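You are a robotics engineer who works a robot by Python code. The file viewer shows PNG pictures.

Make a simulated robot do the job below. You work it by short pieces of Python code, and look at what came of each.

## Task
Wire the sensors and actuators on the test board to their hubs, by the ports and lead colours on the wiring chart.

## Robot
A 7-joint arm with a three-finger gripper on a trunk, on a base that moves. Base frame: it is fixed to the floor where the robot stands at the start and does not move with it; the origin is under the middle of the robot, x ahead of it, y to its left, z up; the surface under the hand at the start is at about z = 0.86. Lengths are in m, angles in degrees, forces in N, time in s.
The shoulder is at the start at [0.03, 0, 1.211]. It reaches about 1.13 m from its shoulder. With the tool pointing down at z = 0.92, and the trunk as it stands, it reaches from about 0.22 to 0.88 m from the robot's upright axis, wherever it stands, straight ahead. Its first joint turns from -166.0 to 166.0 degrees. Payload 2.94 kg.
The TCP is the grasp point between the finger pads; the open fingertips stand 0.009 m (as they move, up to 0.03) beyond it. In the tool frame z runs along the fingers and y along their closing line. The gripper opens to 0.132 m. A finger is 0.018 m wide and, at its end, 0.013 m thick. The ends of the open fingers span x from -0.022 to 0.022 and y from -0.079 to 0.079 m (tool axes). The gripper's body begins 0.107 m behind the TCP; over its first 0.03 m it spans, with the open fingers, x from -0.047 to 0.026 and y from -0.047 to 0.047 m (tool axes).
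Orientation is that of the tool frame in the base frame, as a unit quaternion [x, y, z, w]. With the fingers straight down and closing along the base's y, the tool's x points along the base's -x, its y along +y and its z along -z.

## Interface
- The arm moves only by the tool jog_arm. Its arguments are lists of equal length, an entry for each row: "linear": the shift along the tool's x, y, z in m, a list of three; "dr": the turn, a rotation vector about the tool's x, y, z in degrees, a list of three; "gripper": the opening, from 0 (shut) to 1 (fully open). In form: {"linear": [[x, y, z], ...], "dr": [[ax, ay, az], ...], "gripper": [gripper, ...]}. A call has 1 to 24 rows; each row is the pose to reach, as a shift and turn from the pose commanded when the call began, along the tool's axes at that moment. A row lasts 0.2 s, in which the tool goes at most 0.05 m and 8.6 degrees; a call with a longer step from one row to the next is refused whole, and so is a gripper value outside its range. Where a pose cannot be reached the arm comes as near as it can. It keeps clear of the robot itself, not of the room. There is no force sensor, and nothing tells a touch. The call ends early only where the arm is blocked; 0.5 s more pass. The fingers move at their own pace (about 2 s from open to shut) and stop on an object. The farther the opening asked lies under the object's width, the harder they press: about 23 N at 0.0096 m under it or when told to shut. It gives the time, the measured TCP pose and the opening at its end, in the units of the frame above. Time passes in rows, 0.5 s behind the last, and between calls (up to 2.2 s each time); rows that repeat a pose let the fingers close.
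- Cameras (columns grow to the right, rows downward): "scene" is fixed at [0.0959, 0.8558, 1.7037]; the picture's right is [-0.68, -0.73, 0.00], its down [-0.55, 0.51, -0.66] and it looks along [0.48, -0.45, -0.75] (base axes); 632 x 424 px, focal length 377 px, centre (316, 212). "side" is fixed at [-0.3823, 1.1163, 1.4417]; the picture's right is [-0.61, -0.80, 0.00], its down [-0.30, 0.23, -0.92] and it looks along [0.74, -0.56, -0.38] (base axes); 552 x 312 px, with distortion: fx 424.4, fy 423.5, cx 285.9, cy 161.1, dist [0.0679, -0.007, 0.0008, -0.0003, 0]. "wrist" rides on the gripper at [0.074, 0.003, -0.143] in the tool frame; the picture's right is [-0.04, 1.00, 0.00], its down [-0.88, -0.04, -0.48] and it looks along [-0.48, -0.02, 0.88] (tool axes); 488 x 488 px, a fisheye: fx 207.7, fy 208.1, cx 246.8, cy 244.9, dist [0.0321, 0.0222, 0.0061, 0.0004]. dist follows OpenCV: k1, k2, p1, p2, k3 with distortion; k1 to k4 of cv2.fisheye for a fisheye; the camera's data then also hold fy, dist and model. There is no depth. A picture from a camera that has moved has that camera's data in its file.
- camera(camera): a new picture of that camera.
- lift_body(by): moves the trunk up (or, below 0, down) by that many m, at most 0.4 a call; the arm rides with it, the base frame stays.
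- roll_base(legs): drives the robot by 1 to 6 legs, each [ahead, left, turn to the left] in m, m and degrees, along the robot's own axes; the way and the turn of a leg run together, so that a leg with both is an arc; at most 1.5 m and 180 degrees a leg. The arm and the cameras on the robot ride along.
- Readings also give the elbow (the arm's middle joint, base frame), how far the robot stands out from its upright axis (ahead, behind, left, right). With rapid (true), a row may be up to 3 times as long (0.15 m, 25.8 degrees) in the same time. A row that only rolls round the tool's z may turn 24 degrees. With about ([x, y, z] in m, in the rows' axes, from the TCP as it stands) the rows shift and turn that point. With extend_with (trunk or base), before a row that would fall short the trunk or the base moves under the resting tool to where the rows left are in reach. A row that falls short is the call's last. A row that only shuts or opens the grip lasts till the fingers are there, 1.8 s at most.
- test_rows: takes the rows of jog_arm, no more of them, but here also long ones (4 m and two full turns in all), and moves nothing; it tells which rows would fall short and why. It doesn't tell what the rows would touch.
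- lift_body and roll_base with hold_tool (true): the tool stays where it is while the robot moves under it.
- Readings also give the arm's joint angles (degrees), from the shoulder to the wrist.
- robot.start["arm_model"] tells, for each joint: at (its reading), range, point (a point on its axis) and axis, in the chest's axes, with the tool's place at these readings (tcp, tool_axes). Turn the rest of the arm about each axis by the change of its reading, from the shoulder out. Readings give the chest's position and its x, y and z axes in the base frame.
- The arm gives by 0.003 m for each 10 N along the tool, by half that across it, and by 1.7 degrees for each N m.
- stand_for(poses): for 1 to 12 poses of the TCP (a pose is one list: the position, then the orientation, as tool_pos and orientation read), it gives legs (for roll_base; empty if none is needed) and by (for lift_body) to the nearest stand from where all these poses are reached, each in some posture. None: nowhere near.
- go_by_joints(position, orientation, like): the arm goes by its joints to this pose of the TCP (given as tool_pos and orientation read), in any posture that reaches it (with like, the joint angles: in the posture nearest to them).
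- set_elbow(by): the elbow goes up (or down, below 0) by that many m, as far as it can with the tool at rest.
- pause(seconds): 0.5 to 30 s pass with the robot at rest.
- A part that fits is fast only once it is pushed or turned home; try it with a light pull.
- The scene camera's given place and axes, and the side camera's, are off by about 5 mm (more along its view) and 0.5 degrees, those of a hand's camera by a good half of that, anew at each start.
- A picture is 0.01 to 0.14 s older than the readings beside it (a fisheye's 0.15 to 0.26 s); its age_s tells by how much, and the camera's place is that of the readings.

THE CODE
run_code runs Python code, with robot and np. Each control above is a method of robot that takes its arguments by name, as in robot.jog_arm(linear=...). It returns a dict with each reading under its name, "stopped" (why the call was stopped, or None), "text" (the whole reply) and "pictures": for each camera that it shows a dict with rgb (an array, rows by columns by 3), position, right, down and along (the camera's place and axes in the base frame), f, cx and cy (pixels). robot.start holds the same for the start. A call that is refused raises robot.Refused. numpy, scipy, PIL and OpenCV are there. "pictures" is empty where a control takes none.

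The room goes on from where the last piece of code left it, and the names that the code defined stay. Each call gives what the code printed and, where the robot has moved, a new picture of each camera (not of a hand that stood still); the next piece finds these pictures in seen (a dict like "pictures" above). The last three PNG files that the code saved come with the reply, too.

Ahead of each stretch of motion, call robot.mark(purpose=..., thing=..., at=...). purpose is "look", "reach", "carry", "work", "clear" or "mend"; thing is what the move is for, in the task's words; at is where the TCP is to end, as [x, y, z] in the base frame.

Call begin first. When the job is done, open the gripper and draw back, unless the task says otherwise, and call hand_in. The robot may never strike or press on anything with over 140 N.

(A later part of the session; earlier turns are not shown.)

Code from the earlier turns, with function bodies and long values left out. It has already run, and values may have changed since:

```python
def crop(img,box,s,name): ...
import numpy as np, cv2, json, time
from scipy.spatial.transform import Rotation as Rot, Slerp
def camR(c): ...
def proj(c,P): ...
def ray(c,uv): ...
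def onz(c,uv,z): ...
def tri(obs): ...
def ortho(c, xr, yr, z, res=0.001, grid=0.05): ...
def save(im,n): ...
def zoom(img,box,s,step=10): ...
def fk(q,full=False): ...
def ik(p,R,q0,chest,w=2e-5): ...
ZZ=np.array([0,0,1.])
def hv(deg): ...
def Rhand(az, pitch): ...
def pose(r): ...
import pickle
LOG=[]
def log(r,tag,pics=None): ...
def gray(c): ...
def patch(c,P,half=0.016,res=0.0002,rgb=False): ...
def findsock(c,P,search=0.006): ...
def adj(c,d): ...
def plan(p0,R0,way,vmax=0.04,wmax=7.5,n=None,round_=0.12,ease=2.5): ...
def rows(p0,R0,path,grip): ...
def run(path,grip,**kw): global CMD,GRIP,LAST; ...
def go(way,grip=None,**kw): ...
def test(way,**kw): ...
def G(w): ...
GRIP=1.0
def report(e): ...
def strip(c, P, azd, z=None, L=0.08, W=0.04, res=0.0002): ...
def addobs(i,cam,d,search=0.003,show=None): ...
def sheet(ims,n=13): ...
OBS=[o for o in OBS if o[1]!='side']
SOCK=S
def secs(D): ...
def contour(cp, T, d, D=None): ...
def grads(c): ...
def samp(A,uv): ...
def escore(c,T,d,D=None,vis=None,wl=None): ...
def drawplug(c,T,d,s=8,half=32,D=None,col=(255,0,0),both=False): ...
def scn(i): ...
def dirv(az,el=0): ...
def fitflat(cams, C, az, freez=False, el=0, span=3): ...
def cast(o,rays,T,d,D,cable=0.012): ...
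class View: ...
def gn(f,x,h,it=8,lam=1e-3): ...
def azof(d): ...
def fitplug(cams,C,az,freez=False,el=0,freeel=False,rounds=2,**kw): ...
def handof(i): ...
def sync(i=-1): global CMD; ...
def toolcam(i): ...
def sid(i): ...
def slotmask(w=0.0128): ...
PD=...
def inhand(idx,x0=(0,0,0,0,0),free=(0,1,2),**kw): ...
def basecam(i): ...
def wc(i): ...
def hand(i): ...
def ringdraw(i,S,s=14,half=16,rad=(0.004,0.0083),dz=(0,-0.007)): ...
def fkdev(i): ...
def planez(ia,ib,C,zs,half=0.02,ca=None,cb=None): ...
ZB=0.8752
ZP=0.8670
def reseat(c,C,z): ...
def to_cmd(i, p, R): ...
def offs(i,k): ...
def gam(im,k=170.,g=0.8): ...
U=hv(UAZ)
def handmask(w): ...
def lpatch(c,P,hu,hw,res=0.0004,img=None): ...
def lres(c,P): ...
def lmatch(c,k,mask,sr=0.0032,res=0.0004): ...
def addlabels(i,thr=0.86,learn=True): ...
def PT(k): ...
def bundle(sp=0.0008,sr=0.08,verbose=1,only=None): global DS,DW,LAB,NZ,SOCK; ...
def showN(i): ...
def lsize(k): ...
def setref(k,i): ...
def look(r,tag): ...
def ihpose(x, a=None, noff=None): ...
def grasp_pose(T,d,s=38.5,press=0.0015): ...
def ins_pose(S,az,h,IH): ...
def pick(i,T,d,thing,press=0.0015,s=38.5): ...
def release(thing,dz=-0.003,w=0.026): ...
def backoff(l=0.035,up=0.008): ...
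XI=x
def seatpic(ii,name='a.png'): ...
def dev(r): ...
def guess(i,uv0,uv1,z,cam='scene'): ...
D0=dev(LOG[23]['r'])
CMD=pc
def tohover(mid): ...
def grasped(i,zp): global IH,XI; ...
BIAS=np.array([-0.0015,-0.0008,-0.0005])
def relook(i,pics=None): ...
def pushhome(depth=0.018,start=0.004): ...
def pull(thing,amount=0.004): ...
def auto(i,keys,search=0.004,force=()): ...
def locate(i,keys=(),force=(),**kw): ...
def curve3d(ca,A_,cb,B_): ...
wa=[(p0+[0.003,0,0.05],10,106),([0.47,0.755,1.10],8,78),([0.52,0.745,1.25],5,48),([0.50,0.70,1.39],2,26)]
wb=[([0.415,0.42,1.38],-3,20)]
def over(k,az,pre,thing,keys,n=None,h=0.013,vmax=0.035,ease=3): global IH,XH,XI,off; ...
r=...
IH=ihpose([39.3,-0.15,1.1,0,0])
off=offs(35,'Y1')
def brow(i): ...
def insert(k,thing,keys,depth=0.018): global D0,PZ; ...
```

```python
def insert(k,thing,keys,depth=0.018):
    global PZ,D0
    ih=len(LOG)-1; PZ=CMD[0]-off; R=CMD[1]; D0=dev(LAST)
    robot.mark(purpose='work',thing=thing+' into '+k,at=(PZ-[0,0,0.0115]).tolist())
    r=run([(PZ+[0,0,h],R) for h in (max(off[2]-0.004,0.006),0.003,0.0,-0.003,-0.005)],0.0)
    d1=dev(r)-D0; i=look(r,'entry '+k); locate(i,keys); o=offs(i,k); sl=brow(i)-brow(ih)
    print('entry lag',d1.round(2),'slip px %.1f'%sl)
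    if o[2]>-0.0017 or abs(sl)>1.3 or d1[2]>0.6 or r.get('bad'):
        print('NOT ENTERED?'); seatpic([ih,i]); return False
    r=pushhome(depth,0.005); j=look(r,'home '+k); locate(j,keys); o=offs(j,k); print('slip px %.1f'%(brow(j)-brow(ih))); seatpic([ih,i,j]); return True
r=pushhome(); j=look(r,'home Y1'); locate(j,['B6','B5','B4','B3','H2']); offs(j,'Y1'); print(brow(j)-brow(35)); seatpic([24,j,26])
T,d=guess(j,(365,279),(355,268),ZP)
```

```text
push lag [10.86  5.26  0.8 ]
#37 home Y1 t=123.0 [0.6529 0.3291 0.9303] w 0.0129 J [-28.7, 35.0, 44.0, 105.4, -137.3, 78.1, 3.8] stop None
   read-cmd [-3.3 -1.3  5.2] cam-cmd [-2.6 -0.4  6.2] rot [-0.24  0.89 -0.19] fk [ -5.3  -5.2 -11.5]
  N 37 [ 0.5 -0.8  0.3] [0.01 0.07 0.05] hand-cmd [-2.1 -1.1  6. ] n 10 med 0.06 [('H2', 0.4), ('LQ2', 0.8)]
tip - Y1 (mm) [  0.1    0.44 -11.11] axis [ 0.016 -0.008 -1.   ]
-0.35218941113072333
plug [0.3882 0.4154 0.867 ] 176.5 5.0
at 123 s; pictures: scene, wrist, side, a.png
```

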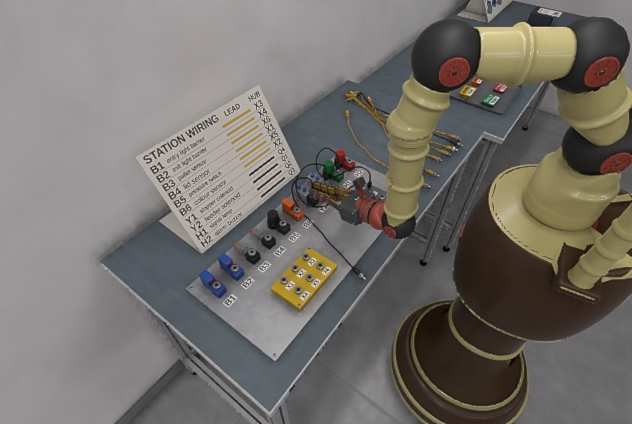

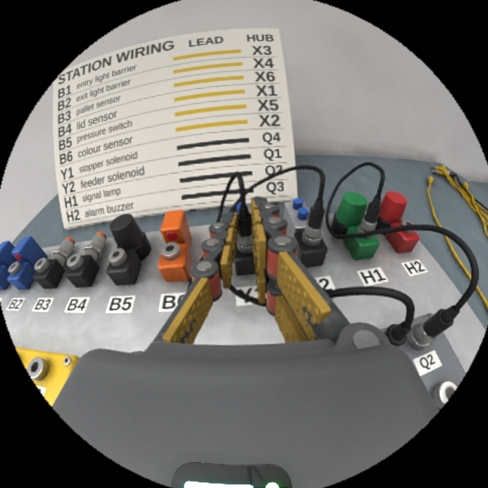

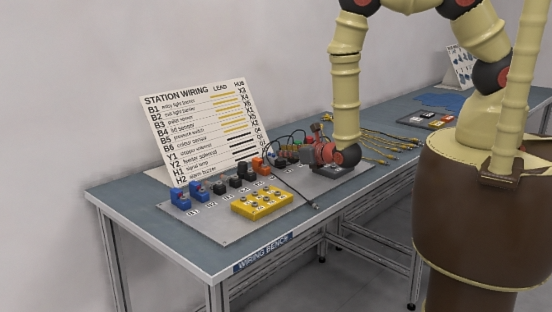

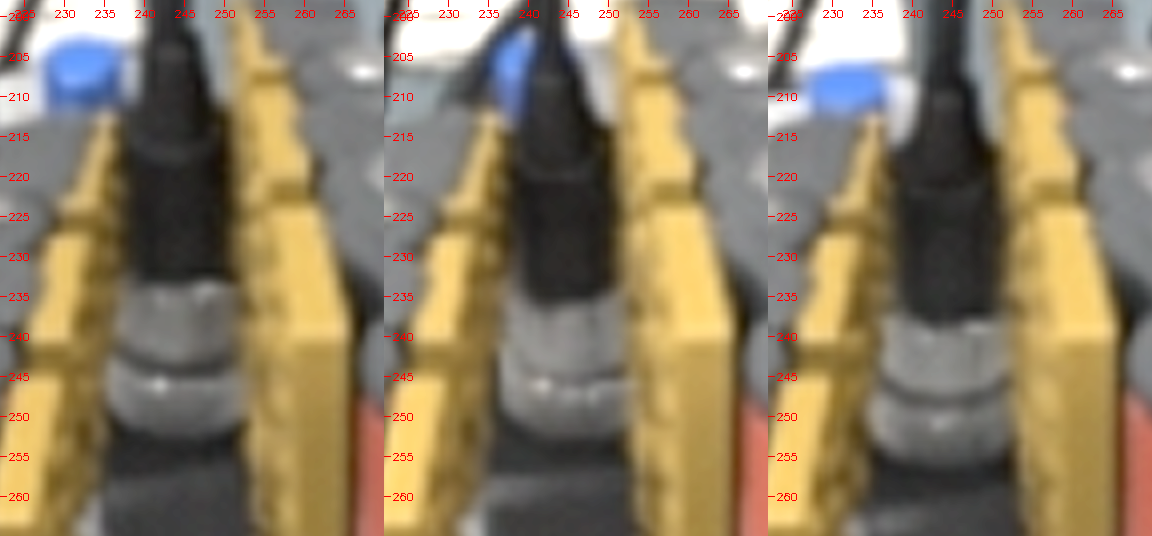

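```python
def upright(i,k,res=0.00012,c=None):
    c=c or wc(i); S=SOCK[k]; f=c['position']-S; f[2]=0; f/=np.linalg.norm(f); s=np.cross(ZZ,f)
    zz=np.arange(0.034,-0.011,-res); ss=np.arange(-0.013,0.013,res); rr=0.0076
    Q=S+zz[:,None,None]*ZZ+ss[None,:,None]*s+np.sqrt(np.clip(rr**2-ss**2,0,None))[None,:,None]*f
    uv=proj(c,Q).astype(np.float32); im=gam(cv2.remap(c['rgb'],uv[...,0],uv[...,1],cv2.INTER_CUBIC),190.).copy()
    for z in (0,0.0095,0.0285): r_=int((0.034-z)/res); cv2.line(im,(0,r_),(45,r_),(255,0,0),1); cv2.line(im,(im.shape[1]-45,r_),(im.shape[1],r_),(255,0,0),1)
    cv2.putText(im,'%s #%d'%(k,i),(2,14),0,0.5,(0,200,0),1); return im
save(sheet([upright(37,'Y1'),upright(37,'Y2'),upright(37,'H1'),upright(35,'Y2'),upright(35,'H1'),upright(37,'Q2'),upright(32,'Y2'),upright(32,'H1'),upright(32,'Q2'),upright(32,'Q1'),upright(26,'Y2'),upright(26,'H1')],6),'a.png')
```

```text
at 123 s; pictures: a.png
```

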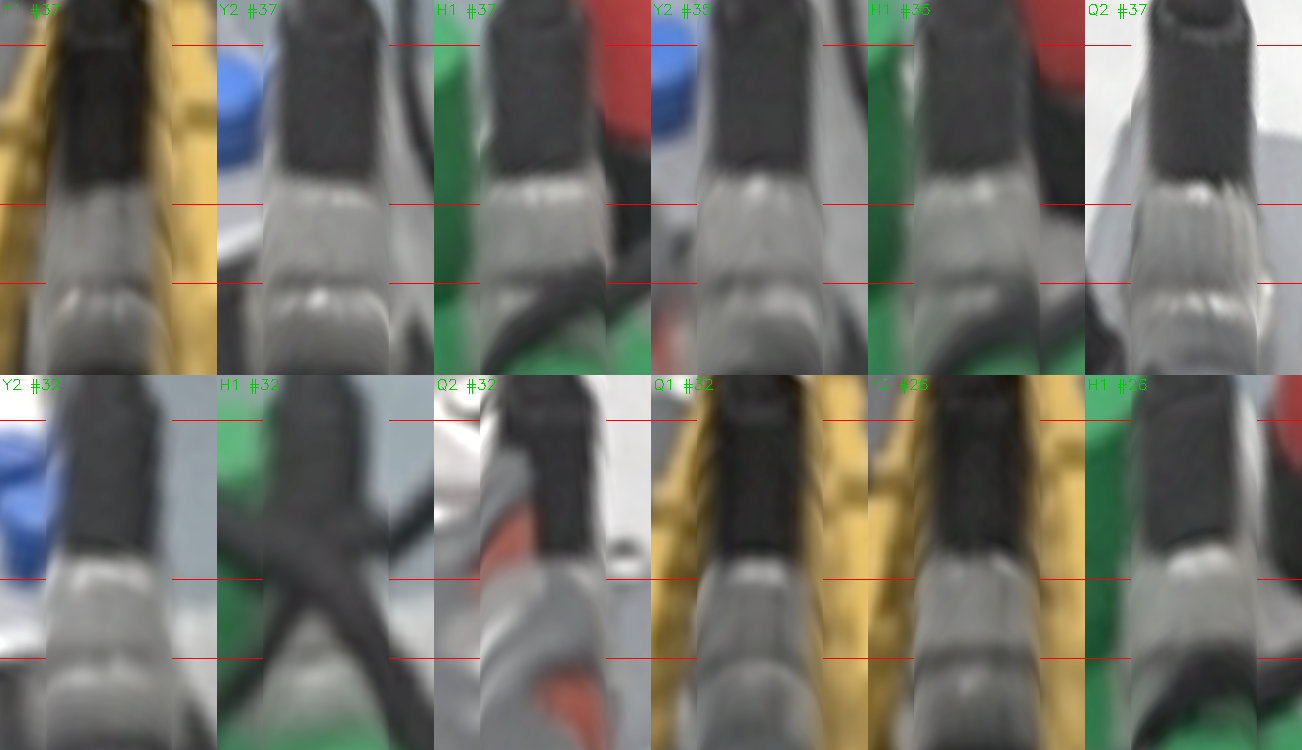

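```python
OBS[:]=[o for o in OBS if not(o[0]==37 and o[2] in('H2','LQ2'))]
pg,Rg=grasp_pose(T,d); hov=pg+[0,0,0.04]-BIAS; azp=(azof(d))%360-180
mid=[([0.55,0.345,1.03],2,42)]
if pull('third black lead in Y1'):
    release('third black lead in Y1')
    robot.mark(purpose='reach',thing='third black lead, free plug',at=pg.tolist())
    r=go(tohover(mid),G(0.028))
    i=look(r,'hover K4b'); locate(i,['X2','X3','X5','X6','X4','X1','Q3','Q4'])
    T,d,s=fitplug([wc(i)],T-0.025*d,azof(d),margin=4,rounds=3); print(T,azof(d),s)
    save(drawplug(wc(i),T,d,8,36,both=True),'a.png')
```

```text
pull lag [ 5.32 -3.   -0.03] hand rose 1.0 mm of 9.3
#38 hover K4b t=128.6 [0.4251 0.4137 0.9316] w 0.0281 J [-27.7, 39.3, -1.9, 120.0, 22.3, 34.8, -149.1] stop None
   read-cmd [-3.3 -0.1 -0.7] cam-cmd [-2.9  1.7  0.6] rot [ 0.04 -0.24 -0.03] fk [ -8.2  -5.1 -17.1]
  N 38 [ 0.3  0.3 -1.7] [0.04 0.08 0.04] hand-cmd [-2.2  0.6  1.5] n 9 med 0.36 [('X5', 0.5), ('X6', 0.8), ('X4', 1.3), ('LX1', 0.4), ('LX4', 0.4), ('LX5', 0.6)]
[0.3873 0.4157 0.867 ] 179.35854568136733 4.738215404442008
at 129 s; pictures: scene, wrist, side, a.png
```

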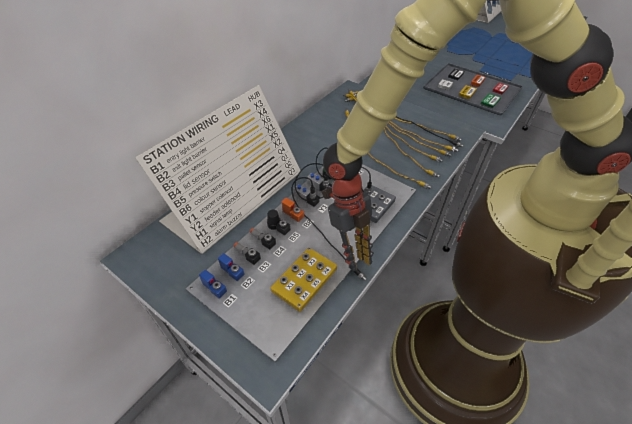

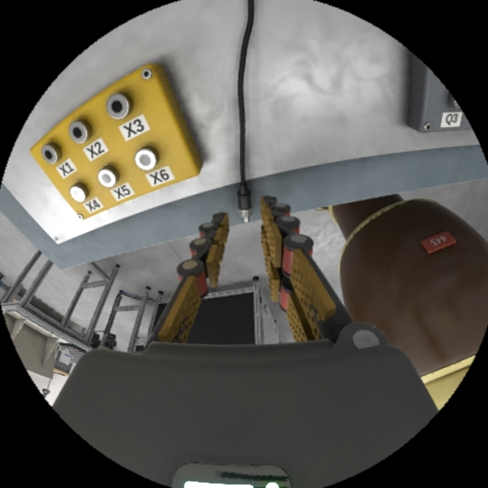

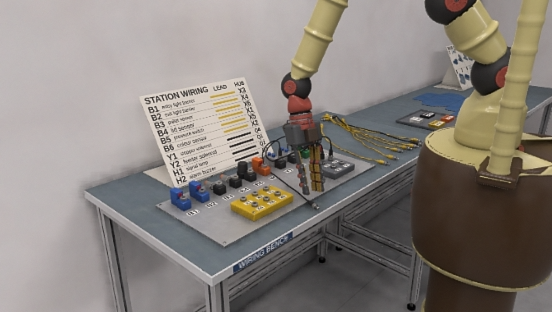

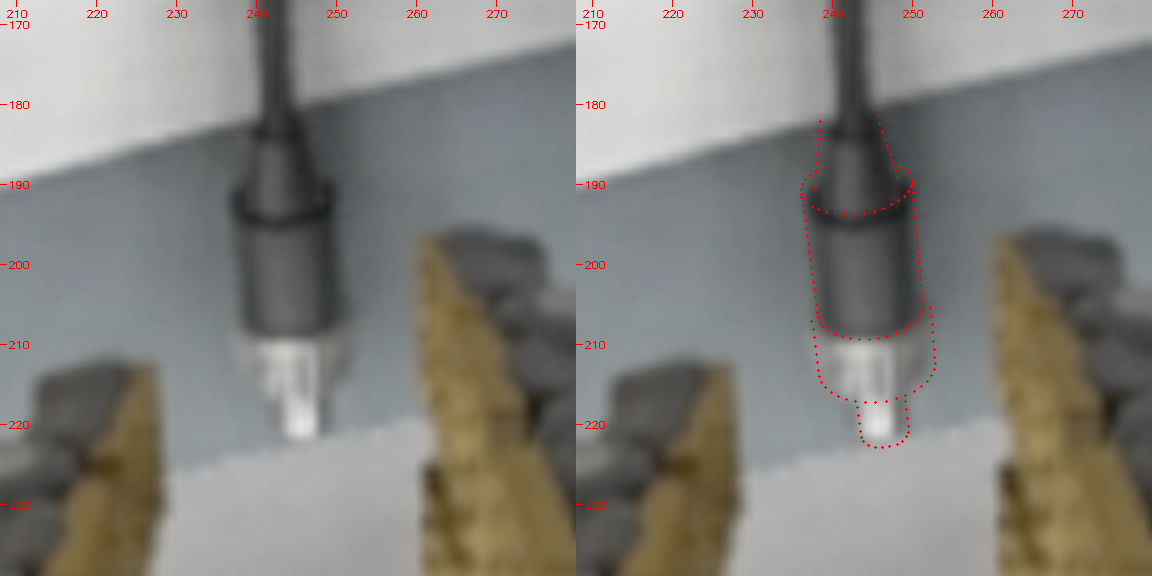

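```python
OBS[:]=[o for o in OBS if not(o[0]==38 and o[2] in('X4','X5','X6'))]
locate(38,['X1','X2','X3'])
for k in ('X2','X3','X6'): setref('L'+k,38)
OBS[:]=[o for o in OBS if o[2] not in('LX2','LX3','LX6')]
for j in (13,14,27,28,33,34,35,36,37,38): addlabels(j,learn=False)
t0=time.time(); bundle(verbose=3); print(time.time()-t0)
def fittilt(c,T,d,z,rounds=3,cams=()):
    N=T-0.012*d; az=azof(d); el=float(np.degrees(np.arcsin(d[2])))
    for k in range(rounds):
        def Td(x): dd=dirv(az+x[2],el+x[3]); return np.r_[N[:2]+x[:2]*1e-3,z]+0.012*dd,dd
        Vs=[View(q,*Td(np.zeros(4)),margin=4) for q in (c,)+tuple(cams)]
        if k:
            for v in Vs: v.reweight(*Td(np.zeros(4)),PD)
        x,r,H=gn(lambda x:np.concatenate([v.res(*Td(x),PD) for v in Vs]),np.zeros(4),[.4,.4,1.2,1.5])
        T,d=Td(x); N=T-0.012*d; az+=x[2]; el+=x[3]
    return T,d,float(np.sqrt(np.mean(r**2)))
for j,(Tq,dq,z) in {33:(np.array([0.3532,0.741,ZP]),hv(190.2),ZP),27:(np.array([0.502,0.3677,ZB]),hv(166.6),ZB),21:(np.array([0.9221,0.2447,ZP]),hv(96.4),ZP)}.items():
    a,b,s=fittilt(wc(j),Tq,dq,z); print('flat ref',j,np.degrees(np.arcsin(b[2])).round(1))
T,d,s=fittilt(wc(38),T,dirv(azof(d),-4),ZP); print(T,azof(d),np.degrees(np.arcsin(d[2])),s)
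E=onz(wc(38),np.array([(212,189.5),(230,184.5),(255,178.3),(275,173.3)]),0.8683); print('board edge u',E@U)
pg,Rg=grasp_pose(T+[0,0,ZP-T[2]],hv(azof(d)),s=39.5)
for y in (0.006,0.014,0.027): print('corner u',(pg+Rg@[0.022,y,0.03])@U,'at board top',(pg+Rg@[0.022,y,0.021])@U)
save(drawplug(wc(38),T,d,8,28),'a.png')
```

```text
N 38 [ 0.1  0.  -1.4] [0.07 0.12 0.02] hand-cmd [-2.3  1.   1.1] n 6 med 0.27 [('LX5', 0.4)]
rms 0.51 dW [1.82 2.49 4.52] [ 0.55 -0.14  0.06] sd [0.18 0.2  0.26] tips [0.0087 0.0302 0.0007] z [0.9004 0.9026 0.8926 0.8687]
  N 36 [-0.1  0.2 -0.3] [-0.    0.01 -0.02] hand-cmd [-1.6 -1.1  1.5] n 9 med 0.04 []
  N 37 [ 0.4 -0.9  0.5] [0.03 0.04 0.06] hand-cmd [-2.  -1.1  5.9] n 9 med 0.08 []
  N 38 [ 0.   0.  -1.5] [-0.    0.03  0.03] hand-cmd [-2.1  0.8  1. ] n 9 med 0.03 []
2.2261576652526855
flat ref 33 -1.4
flat ref 27 -1.3
flat ref 21 2.2
[0.3897 0.4157 0.8653] 179.3717202366366 -8.242710377678215 4.567596861495978
board edge u [0.5032 0.5033 0.5031 0.5034]
corner u 0.5063802788969368 at board top 0.5088188550187176
corner u 0.5049116491625952 at board top 0.5073502252843759
corner u 0.5025251258442901 at board top 0.5049637019660708
at 129 s; pictures: a.png
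```

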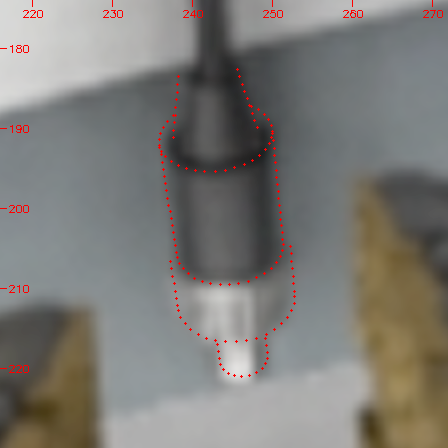

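```python
el=-7.5; N=T-0.012*d; d=dirv(azof(d),el); T=N+0.012*d
A=25.0; NOFF=0.02586
Rg=Rhand(azof(d)+180,90+A+el); pg=T-Rg@ihpose([33.3,0,0,0,0])[0]
print('corner',[(round((pg+Rg@[0.022,y,zz])@U,4),round((pg+Rg@[0.022,y,zz])[2],4)) for y in (0.006,0.014) for zz in (0.03,0.023)])
pg,Rg=to_cmd(38,pg,Rg); pg=pg+[0,0,0.0004]
robot.mark(purpose='reach',thing='third black lead, free plug',at=pg.tolist())
path=plan(*CMD,[(pg+[-0.001,0,0.016],Rg),(pg,Rg)],vmax=0.012,ease=1.5,tail=2)
r=run(path+[path[-1]],[GRIP]*len(path)+[0.0])
i=look(r,'K4b closed'); locate(i,['X1','X2','X3'])
x,s=inhand([i],[33.3,0,0,0,0]); XI=x; IH=ihpose(x); p,R=hand(i); print(x,s,'tip moved',(p+R@IH[0]-T)*1e3)
print(inhand([i],x,free=(0,1,2,3)))
save(drawplug(toolcam(i),*IH,8,30,both=True),'a.png')
```

```text
corner [(np.float64(0.5002), np.float64(0.8608)), (np.float64(0.5023), np.float64(0.8675)), (np.float64(0.4987), np.float64(0.8608)), (np.float64(0.5008), np.float64(0.8675))]
#39 K4b closed t=131.0 [0.4231 0.4143 0.8953] w 0.0132 J [-27.6, 43.3, -0.3, 117.3, 23.9, 33.8, -153.6] stop None
   read-cmd [-3.1 -0.3 -0.2] cam-cmd [-2.3  0.7  2. ] rot [-0.03 -0.3   0.07] fk [ -7.1  -4.8 -15.4]
  N 39 [-0.5  0.1 -0.7] [ 0.    0.07 -0.05] hand-cmd [-2.2  0.8  1.5] n 7 med 0.04 []
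[32.6212  0.085  -0.149   0.      0.    ] 4.26937035639434 tip moved [0.4011 0.0808 1.1722]
(array([32.7813,  0.0392,  0.1582, -0.1362,  0.    ]), 4.112965277045893)
at 131 s; pictures: scene, wrist, side, a.png
```

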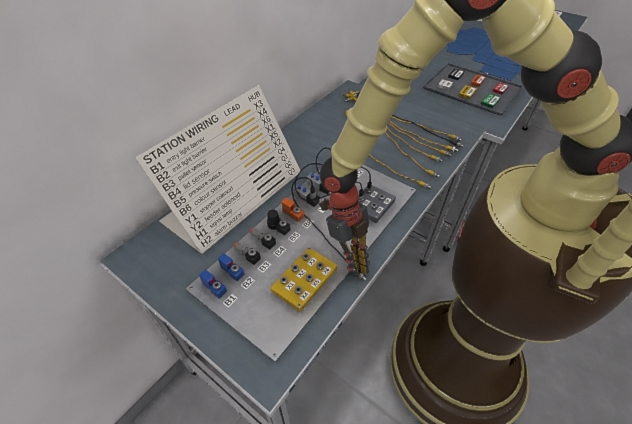

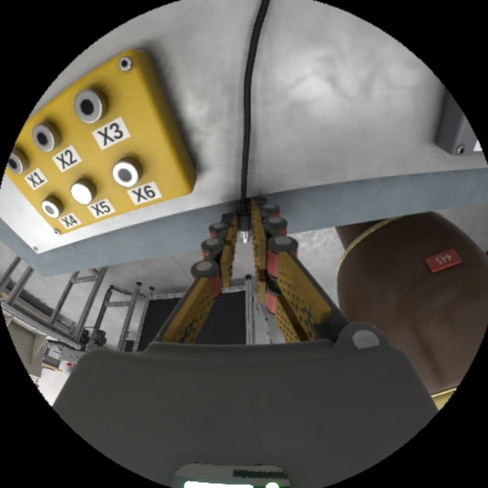

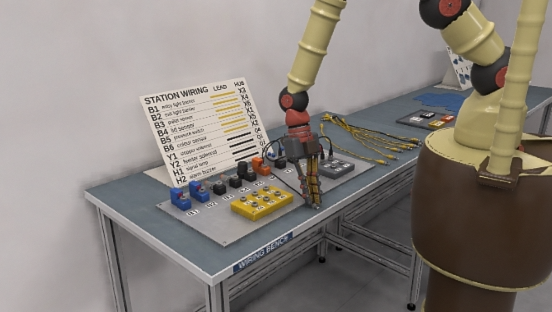

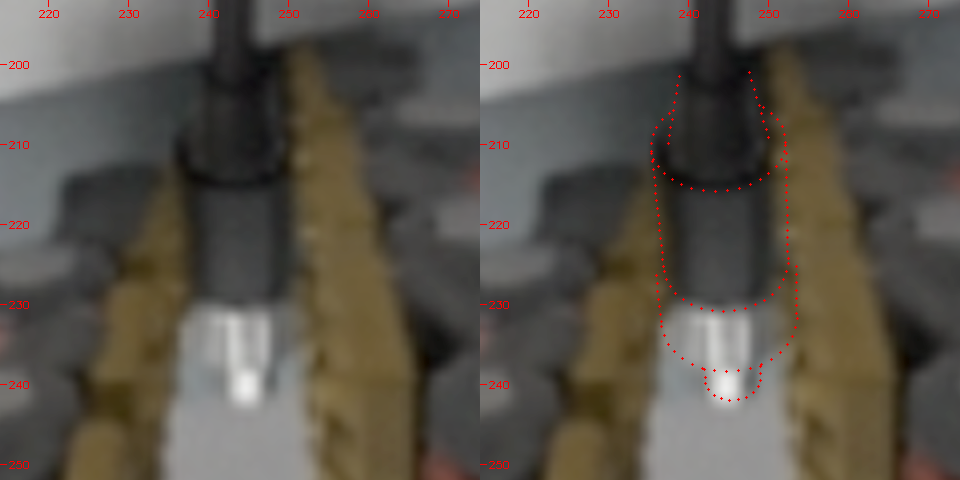

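```python
NOFF=0.0267
XI,s=inhand([39],XI); print(XI)
BIAS=np.array([-0.0018,-0.0006,0.0])
p0=CMD[0].copy()
pre=[(p0+[0.002,-0.002,0.05],-3,105),([0.46,0.32,1.08],-20,65),([0.495,0.225,1.08],-33,30)]
i=over('Q4',-35,pre,'third black lead',['Q3','B6','B5','H2'])
```

```text
[33.2724  0.0536 -0.0897  0.      0.    ]
#40 over Q4 t=135.3 [0.5168 0.1988 0.952 ] w 0.0129 J [-42.1, 36.9, 21.6, 127.6, -86.2, 64.5, 6.8] stop None
   read-cmd [-1.2 -1.7  0. ] cam-cmd [-1.   0.4  0.7] rot [ 0.01  0.02 -0.04] fk [-5.7 -6.6 -7.1]
  N 40 [ 0.3 -0.4 -0.1] [-0.03 -0.04 -0.02] hand-cmd [-1.1 -1.2  0.7] n 10 med 0.07 []
in hand now [33.9   0.08  0.28  0.    0.  ] 4.1 at grip [33.27  0.05 -0.09  0.    0.  ]
tip - Q4 (mm) [ 0.56 -0.83 13.1 ] axis [-0.004 -0.006 -1.   ]
at 135 s; pictures: scene, wrist, side, a.png
```

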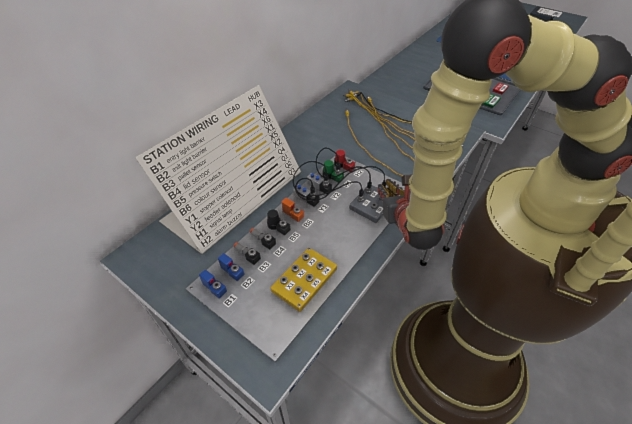

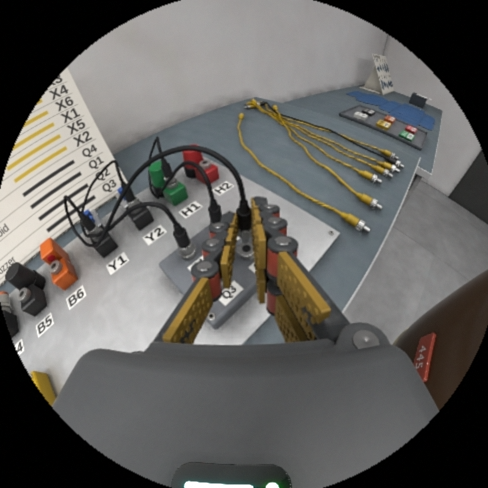

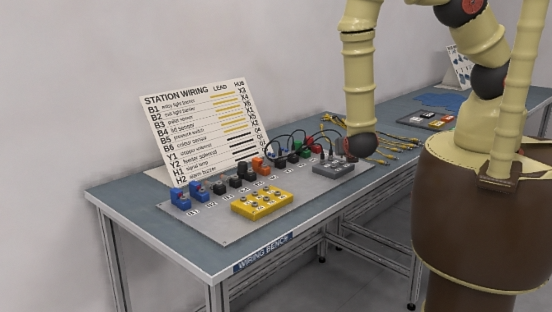

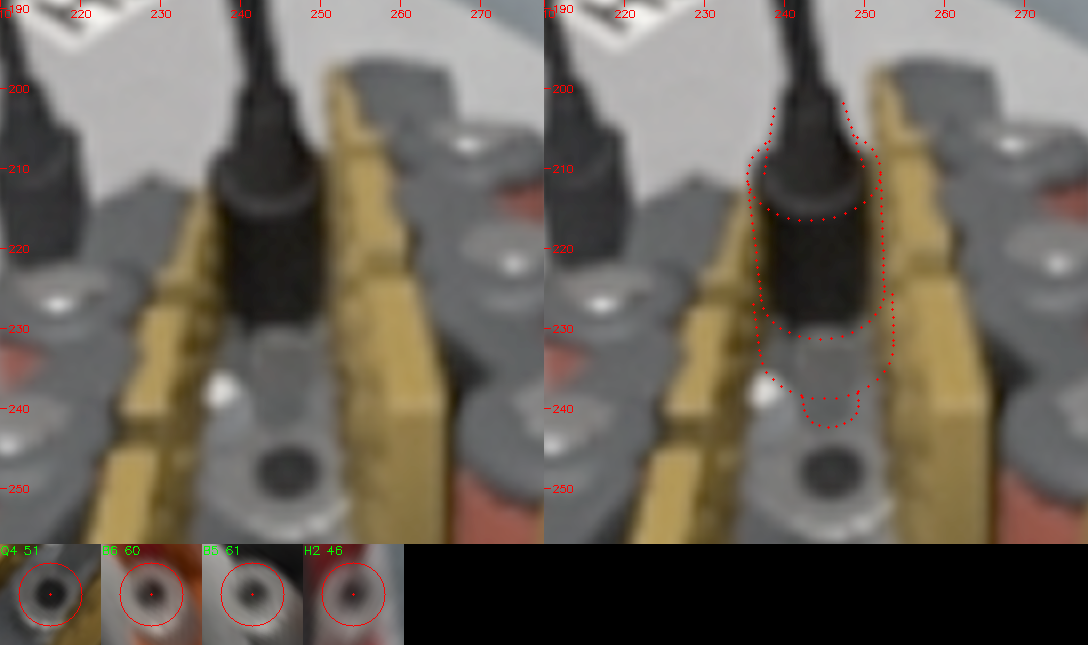

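```python
IH=ihpose([33.2,0.0,0,0,0]); off=offs(40,'Q4')
ok=insert('Q4','third black lead',['B6','B5','H2'])
```

```text
tip - Q4 (mm) [ 0.68 -0.66 13.8 ] axis [-0.001 -0.002 -1.   ]
#41 entry Q4 t=136.5 [0.5155 0.2004 0.9391] w 0.0129 J [-42.5, 39.4, 22.5, 125.6, -86.3, 65.1, 8.3] stop None
   read-cmd [-1.8 -0.7  5.9] cam-cmd [-0.7  0.9  4.4] rot [-0.01  0.83  0.01] fk [-5.1 -5.4 -3.7]
  N 41 [ 0.1  0.3 -0.1] [ 0.14  0.03 -0.12] hand-cmd [-1.7  0.4  4.8] n 7 med 0.06 []
tip - Q4 (mm) [-0.12  1.4  -0.55] axis [ 0.011 -0.007 -1.   ]
entry lag [-5.57  5.9   0.75] slip px -0.0
NOT ENTERED?
at 137 s; pictures: scene, wrist, side, a.png
```

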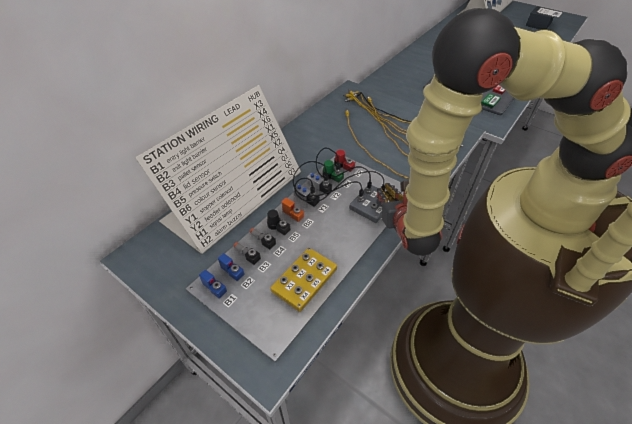

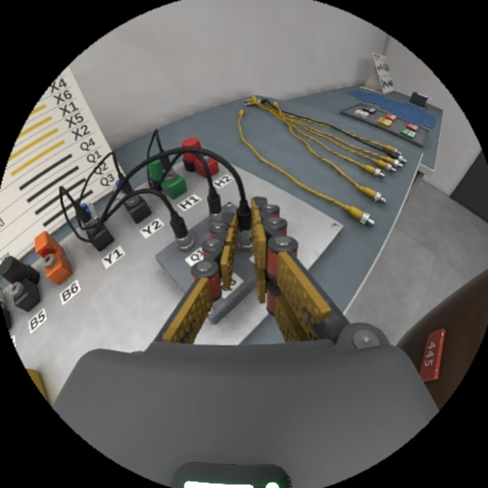

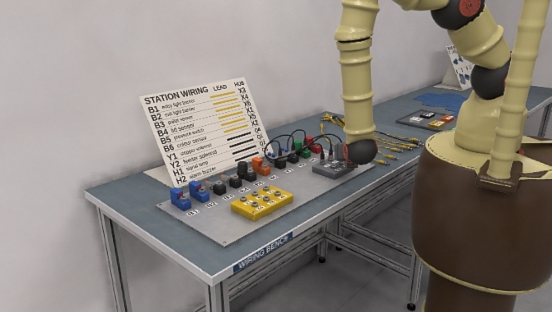

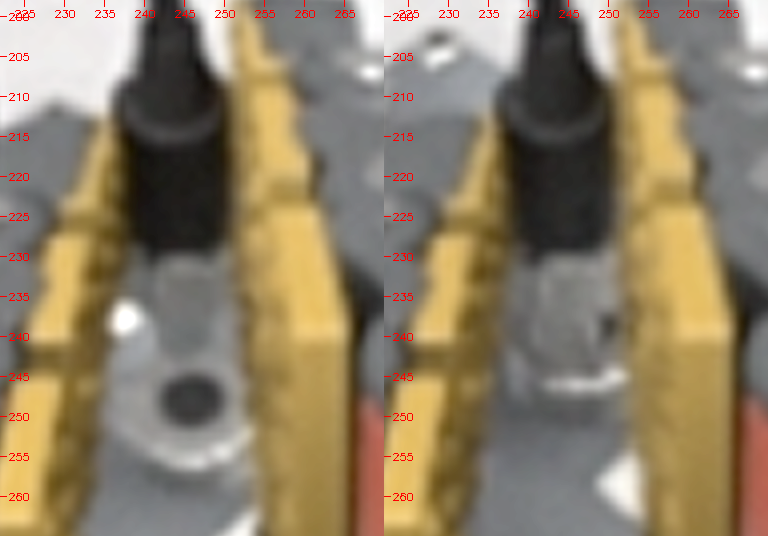

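```python
def ringdraw(i,S,s=16,half=16,k=150.):
    c=wc(i); u=proj(c,S); box=(int(u[0]-half),int(u[1]-half),int(u[0]-half)+2*half,int(u[1]-half)+2*half)
    im=zoom(c['rgb'],box,s,5); im=(255*np.clip((im-30.)/(k-30),0,1)).astype(np.uint8); raw=im.copy(); t=np.linspace(0,2*np.pi,40)
    for rr in (0.004,0.0083):
        for q in (proj(c,S+np.stack([rr*np.cos(t),rr*np.sin(t),0*t],1))-box[:2])*s: cv2.circle(im,(int(q[0]),int(q[1])),1,(0,255,255),-1)
    m=toolcam(i); P,Tn,v,lab=contour(m['position'],*IH)
    for q in (proj(m,P[v])-box[:2])*s: cv2.circle(im,(int(q[0]),int(q[1])),1,(255,0,0),-1)
    return np.hstack([raw,im])
save(np.vstack([ringdraw(40,SOCK['Q4']+[0,0,0.006]*np.array([1,1,0])),ringdraw(41,SOCK['Q4'])]),'a.png')
print(proj(wc(41),SOCK['Q4']),proj(toolcam(41),IH[0]))
```

```text
[246.617  238.0455] [245.5606 239.1599]
at 137 s; pictures: a.png
```

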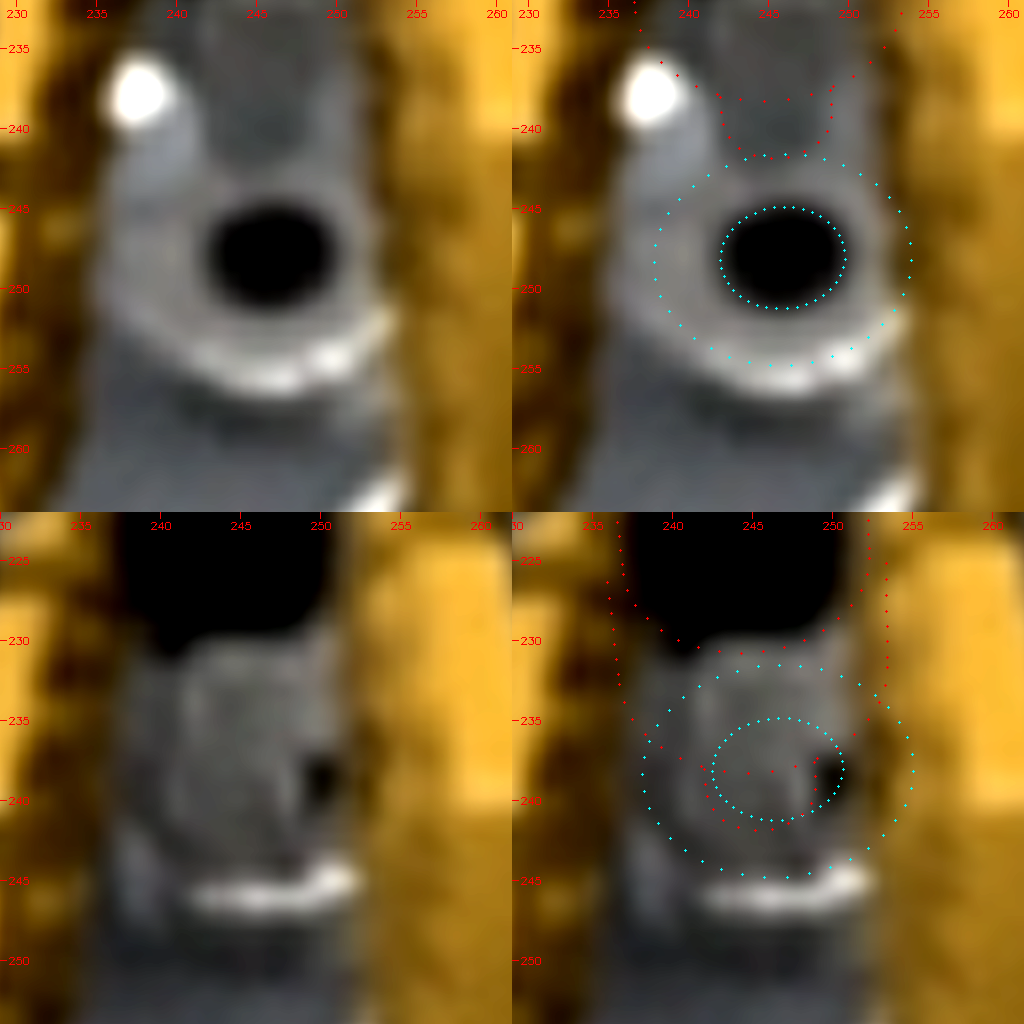

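```python
IH=ihpose([33.3,-0.3,-0.8,-1.7,0]); print(proj(toolcam(41),IH[0]))
o0=offs(40,'Q4'); o1=offs(41,'Q4')
R=CMD[1]; pa=LOG[40]['cmd'][0]-o0; pb=np.r_[CMD[0][:2]-o1[:2],pa[2]]; pm=(pa+pb)/2
robot.mark(purpose='mend',thing='third black lead into Q4',at=pm.tolist())
r=run([(PZ+[0,0,0.002],R),(pm+[0,0,0.004],R),(pm+[0,0,0.004],R)],0.0)
i=look(r,'Q4 re-aim'); locate(i,['B6','B5','H2']); off=offs(i,'Q4')
save(ringdraw(i,SOCK['Q4']),'a.png')
```

```text
[244.9218 239.8231]
tip - Q4 (mm) [ 0.46  0.27 13.71] axis [-0.017  0.026 -1.   ]
tip - Q4 (mm) [-0.34  2.33 -0.64] axis [-0.005  0.022 -1.   ]
#42 Q4 re-aim t=137.3 [0.5143 0.1982 0.944 ] w 0.0129 J [-42.2, 38.0, 22.4, 126.7, -86.6, 64.3, 7.9] stop None
   read-cmd [-3.3 -1.3  1.7] cam-cmd [-2.4  0.8  0.1] rot [ 0.08  0.03 -0.1 ] fk [-6.6 -6.3 -7.6]
  N 42 [-1.1  0.4  1.8] [ 0.01 -0.03 -0.05] hand-cmd [-1.6  0.2 -0.8] n 8 med 0.08 [('H2', 1.4)]
tip - Q4 (mm) [-0.48  0.75  2.47] axis [-0.018  0.027 -0.999]
at 137 s; pictures: scene, wrist, side, a.png
```

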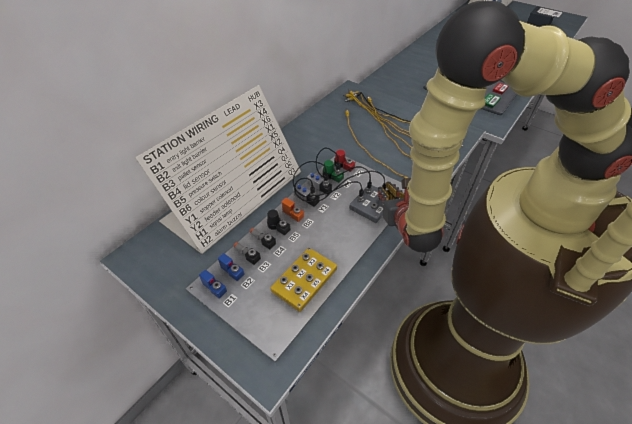

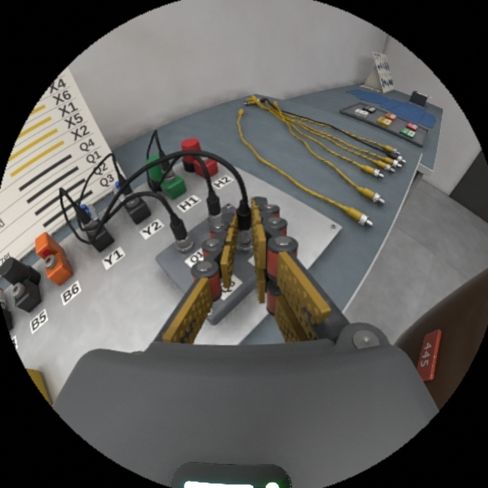

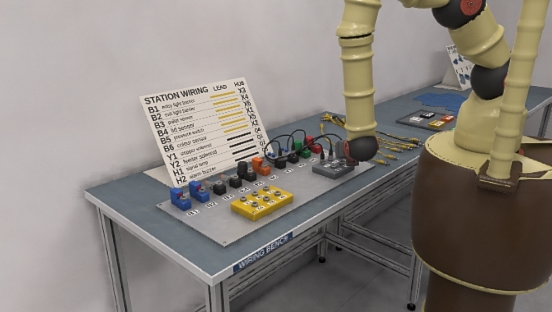

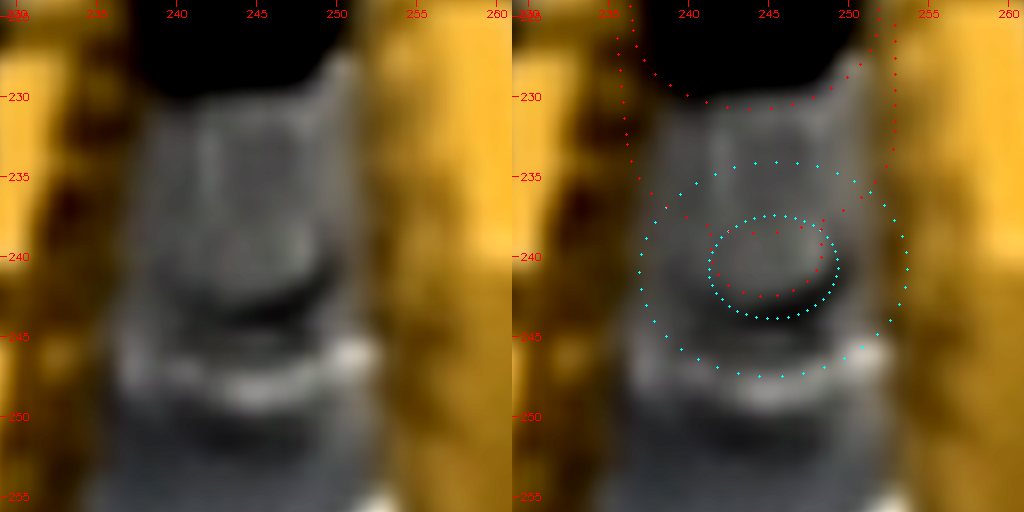

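```python
OBS[:]=[o for o in OBS if not(o[0]==42 and o[2]=='H2')]
def insert(k,thing,keys,depth=0.018,recheck=True):
    global PZ,D0,off
    ih=len(LOG)-1; R=CMD[1]; PZ=CMD[0]-off
    robot.mark(purpose='work',thing=thing+' into '+k,at=(PZ-[0,0,0.0115]).tolist())
    if recheck:
        r=run([(PZ+[0,0,h],R) for h in (max(off[2]-0.005,0.006),0.0045,0.004)],0.0)
        i=look(r,'low '+k); locate(i,keys); off=offs(i,k); PZ=CMD[0]-off
        if np.linalg.norm(off[:2])>0.003: print('LARGE OFFSET'); save(ringdraw(i,SOCK[k]),'a.png'); return False
    D0=dev(LAST)
    r=run([(PZ+[0,0,h],R) for h in (0.002,0.0,-0.0025,-0.0045)],0.0)
    d1=dev(r)-D0; i=look(r,'entry '+k); locate(i,keys); o=offs(i,k); sl=brow(i)-brow(ih)
    print('entry lag',d1.round(2),'slip px %.1f'%sl)
    if o[2]>-0.0017 or abs(sl)>1.3 or d1[2]>0.55 or r.get('bad'):
        print('NOT ENTERED?'); save(ringdraw(i,SOCK[k]),'a.png'); return False
    r=pushhome(depth,0.0045); j=look(r,'home '+k); locate(j,keys); o=offs(j,k); print('slip px %.1f'%(brow(j)-brow(ih))); seatpic([ih,i,j]); return True
def look(r,tag):
    pics={k:robot.camera(camera=k)['pictures'][k] for k in ('scene','side','wrist')}
    e={'tag':tag,'r':{k:v for k,v in r.items() if k not in('pictures','arm_model')},'pics':pics,'cmd':CMD}
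    LOG.append(e); i=len(LOG)-1; pickle.dump(e,open('log%03d.pkl'%i,'wb')); p,R=pose(r); ph,Rh=handof(i)
    print('#%d %s t=%.0f w=%.4f J'%(i,tag,r['clock'],r['width']),np.round(r['joint angles']).astype(int).tolist(),'read-cmd',((p+ph)*500-CMD[0]*1000).round(1),'rot',np.degrees(Rot.from_matrix(CMD[1].T@Rh).as_rotvec()).round(1))
    return i
ok=insert('Q4','third black lead',['B6','B5'],depth=0.0175,recheck=False)
```

```text
#43 entry Q4 t=138 w=0.0129 J [-42, 39, 23, 126, -87, 65, 9] read-cmd [-2.1 -1.   0.8] rot [0.1 0.3 0. ]
  N 43 [-0.5 -0.  -0.2] [-0.01 -0.01 -0.03] hand-cmd [-1.9 -0.5  1. ] n 7 med 0.04 []
tip - Q4 (mm) [-0.03 -0.76 -2.55] axis [-0.012  0.026 -1.   ]
entry lag [ 0.62 -1.13  0.31] slip px 0.1
push lag [4.53 3.77 1.  ]
#44 home Q4 t=140 w=0.0129 J [-42, 41, 23, 124, -87, 65, 10] read-cmd [-1.6 -0.5  5.5] rot [-0.1  1.   0.1]
  N 44 [-0.3  0.5 -0.4] [ 0.12 -0.03  0.02] hand-cmd [-2.2  0.2  5.3] n 8 med 0.08 []
tip - Q4 (mm) [ -0.04  -0.36 -11.04] axis [-0.005  0.019 -1.   ]
slip px -0.2
at 140 s; pictures: scene, wrist, side, a.png
```

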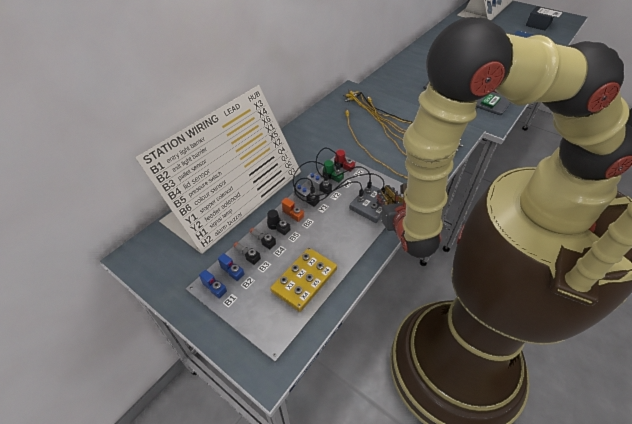

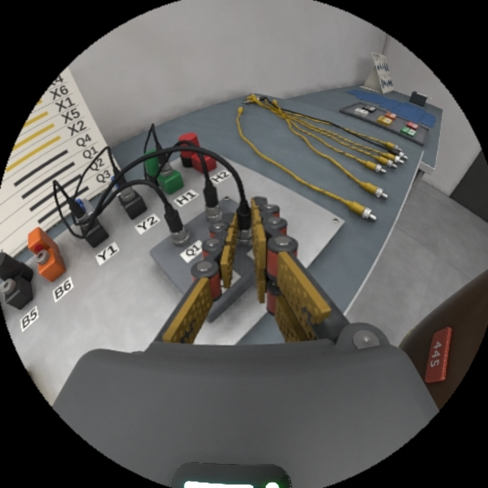

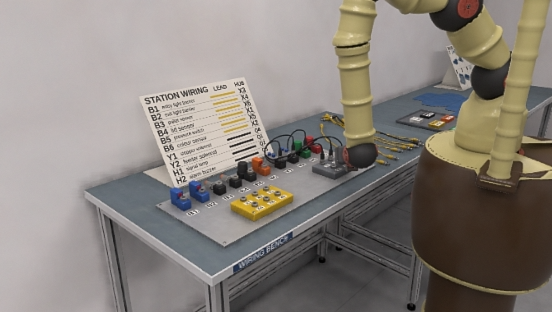

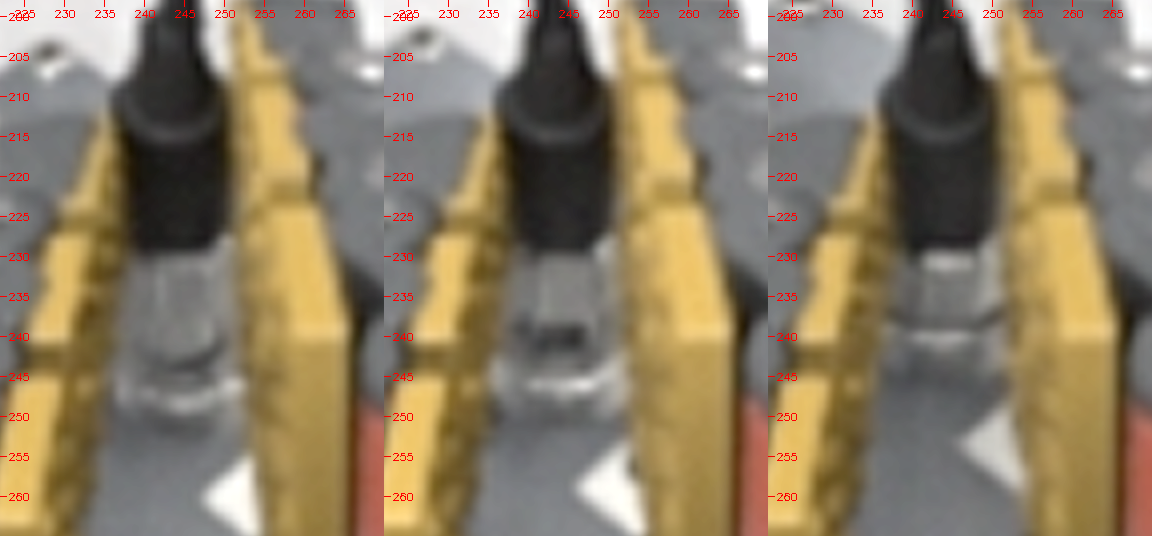

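```python
A=16.0; NOFF=0.0263
save(np.hstack([ortho(scn(38),(0.42,1.12),(-0.36,0.14),0.866,res=0.0008),ortho(wc(40),(0.42,1.12),(-0.36,0.14),0.866,res=0.0008)]),'a.png')
save(np.hstack([zoom(scn(40)['rgb'],(335,80,395,150),10),zoom(wc(40)['rgb'],(230,85,310,155),10)]),'b.png')
```

```text
at 140 s; pictures: a.png, b.png
```

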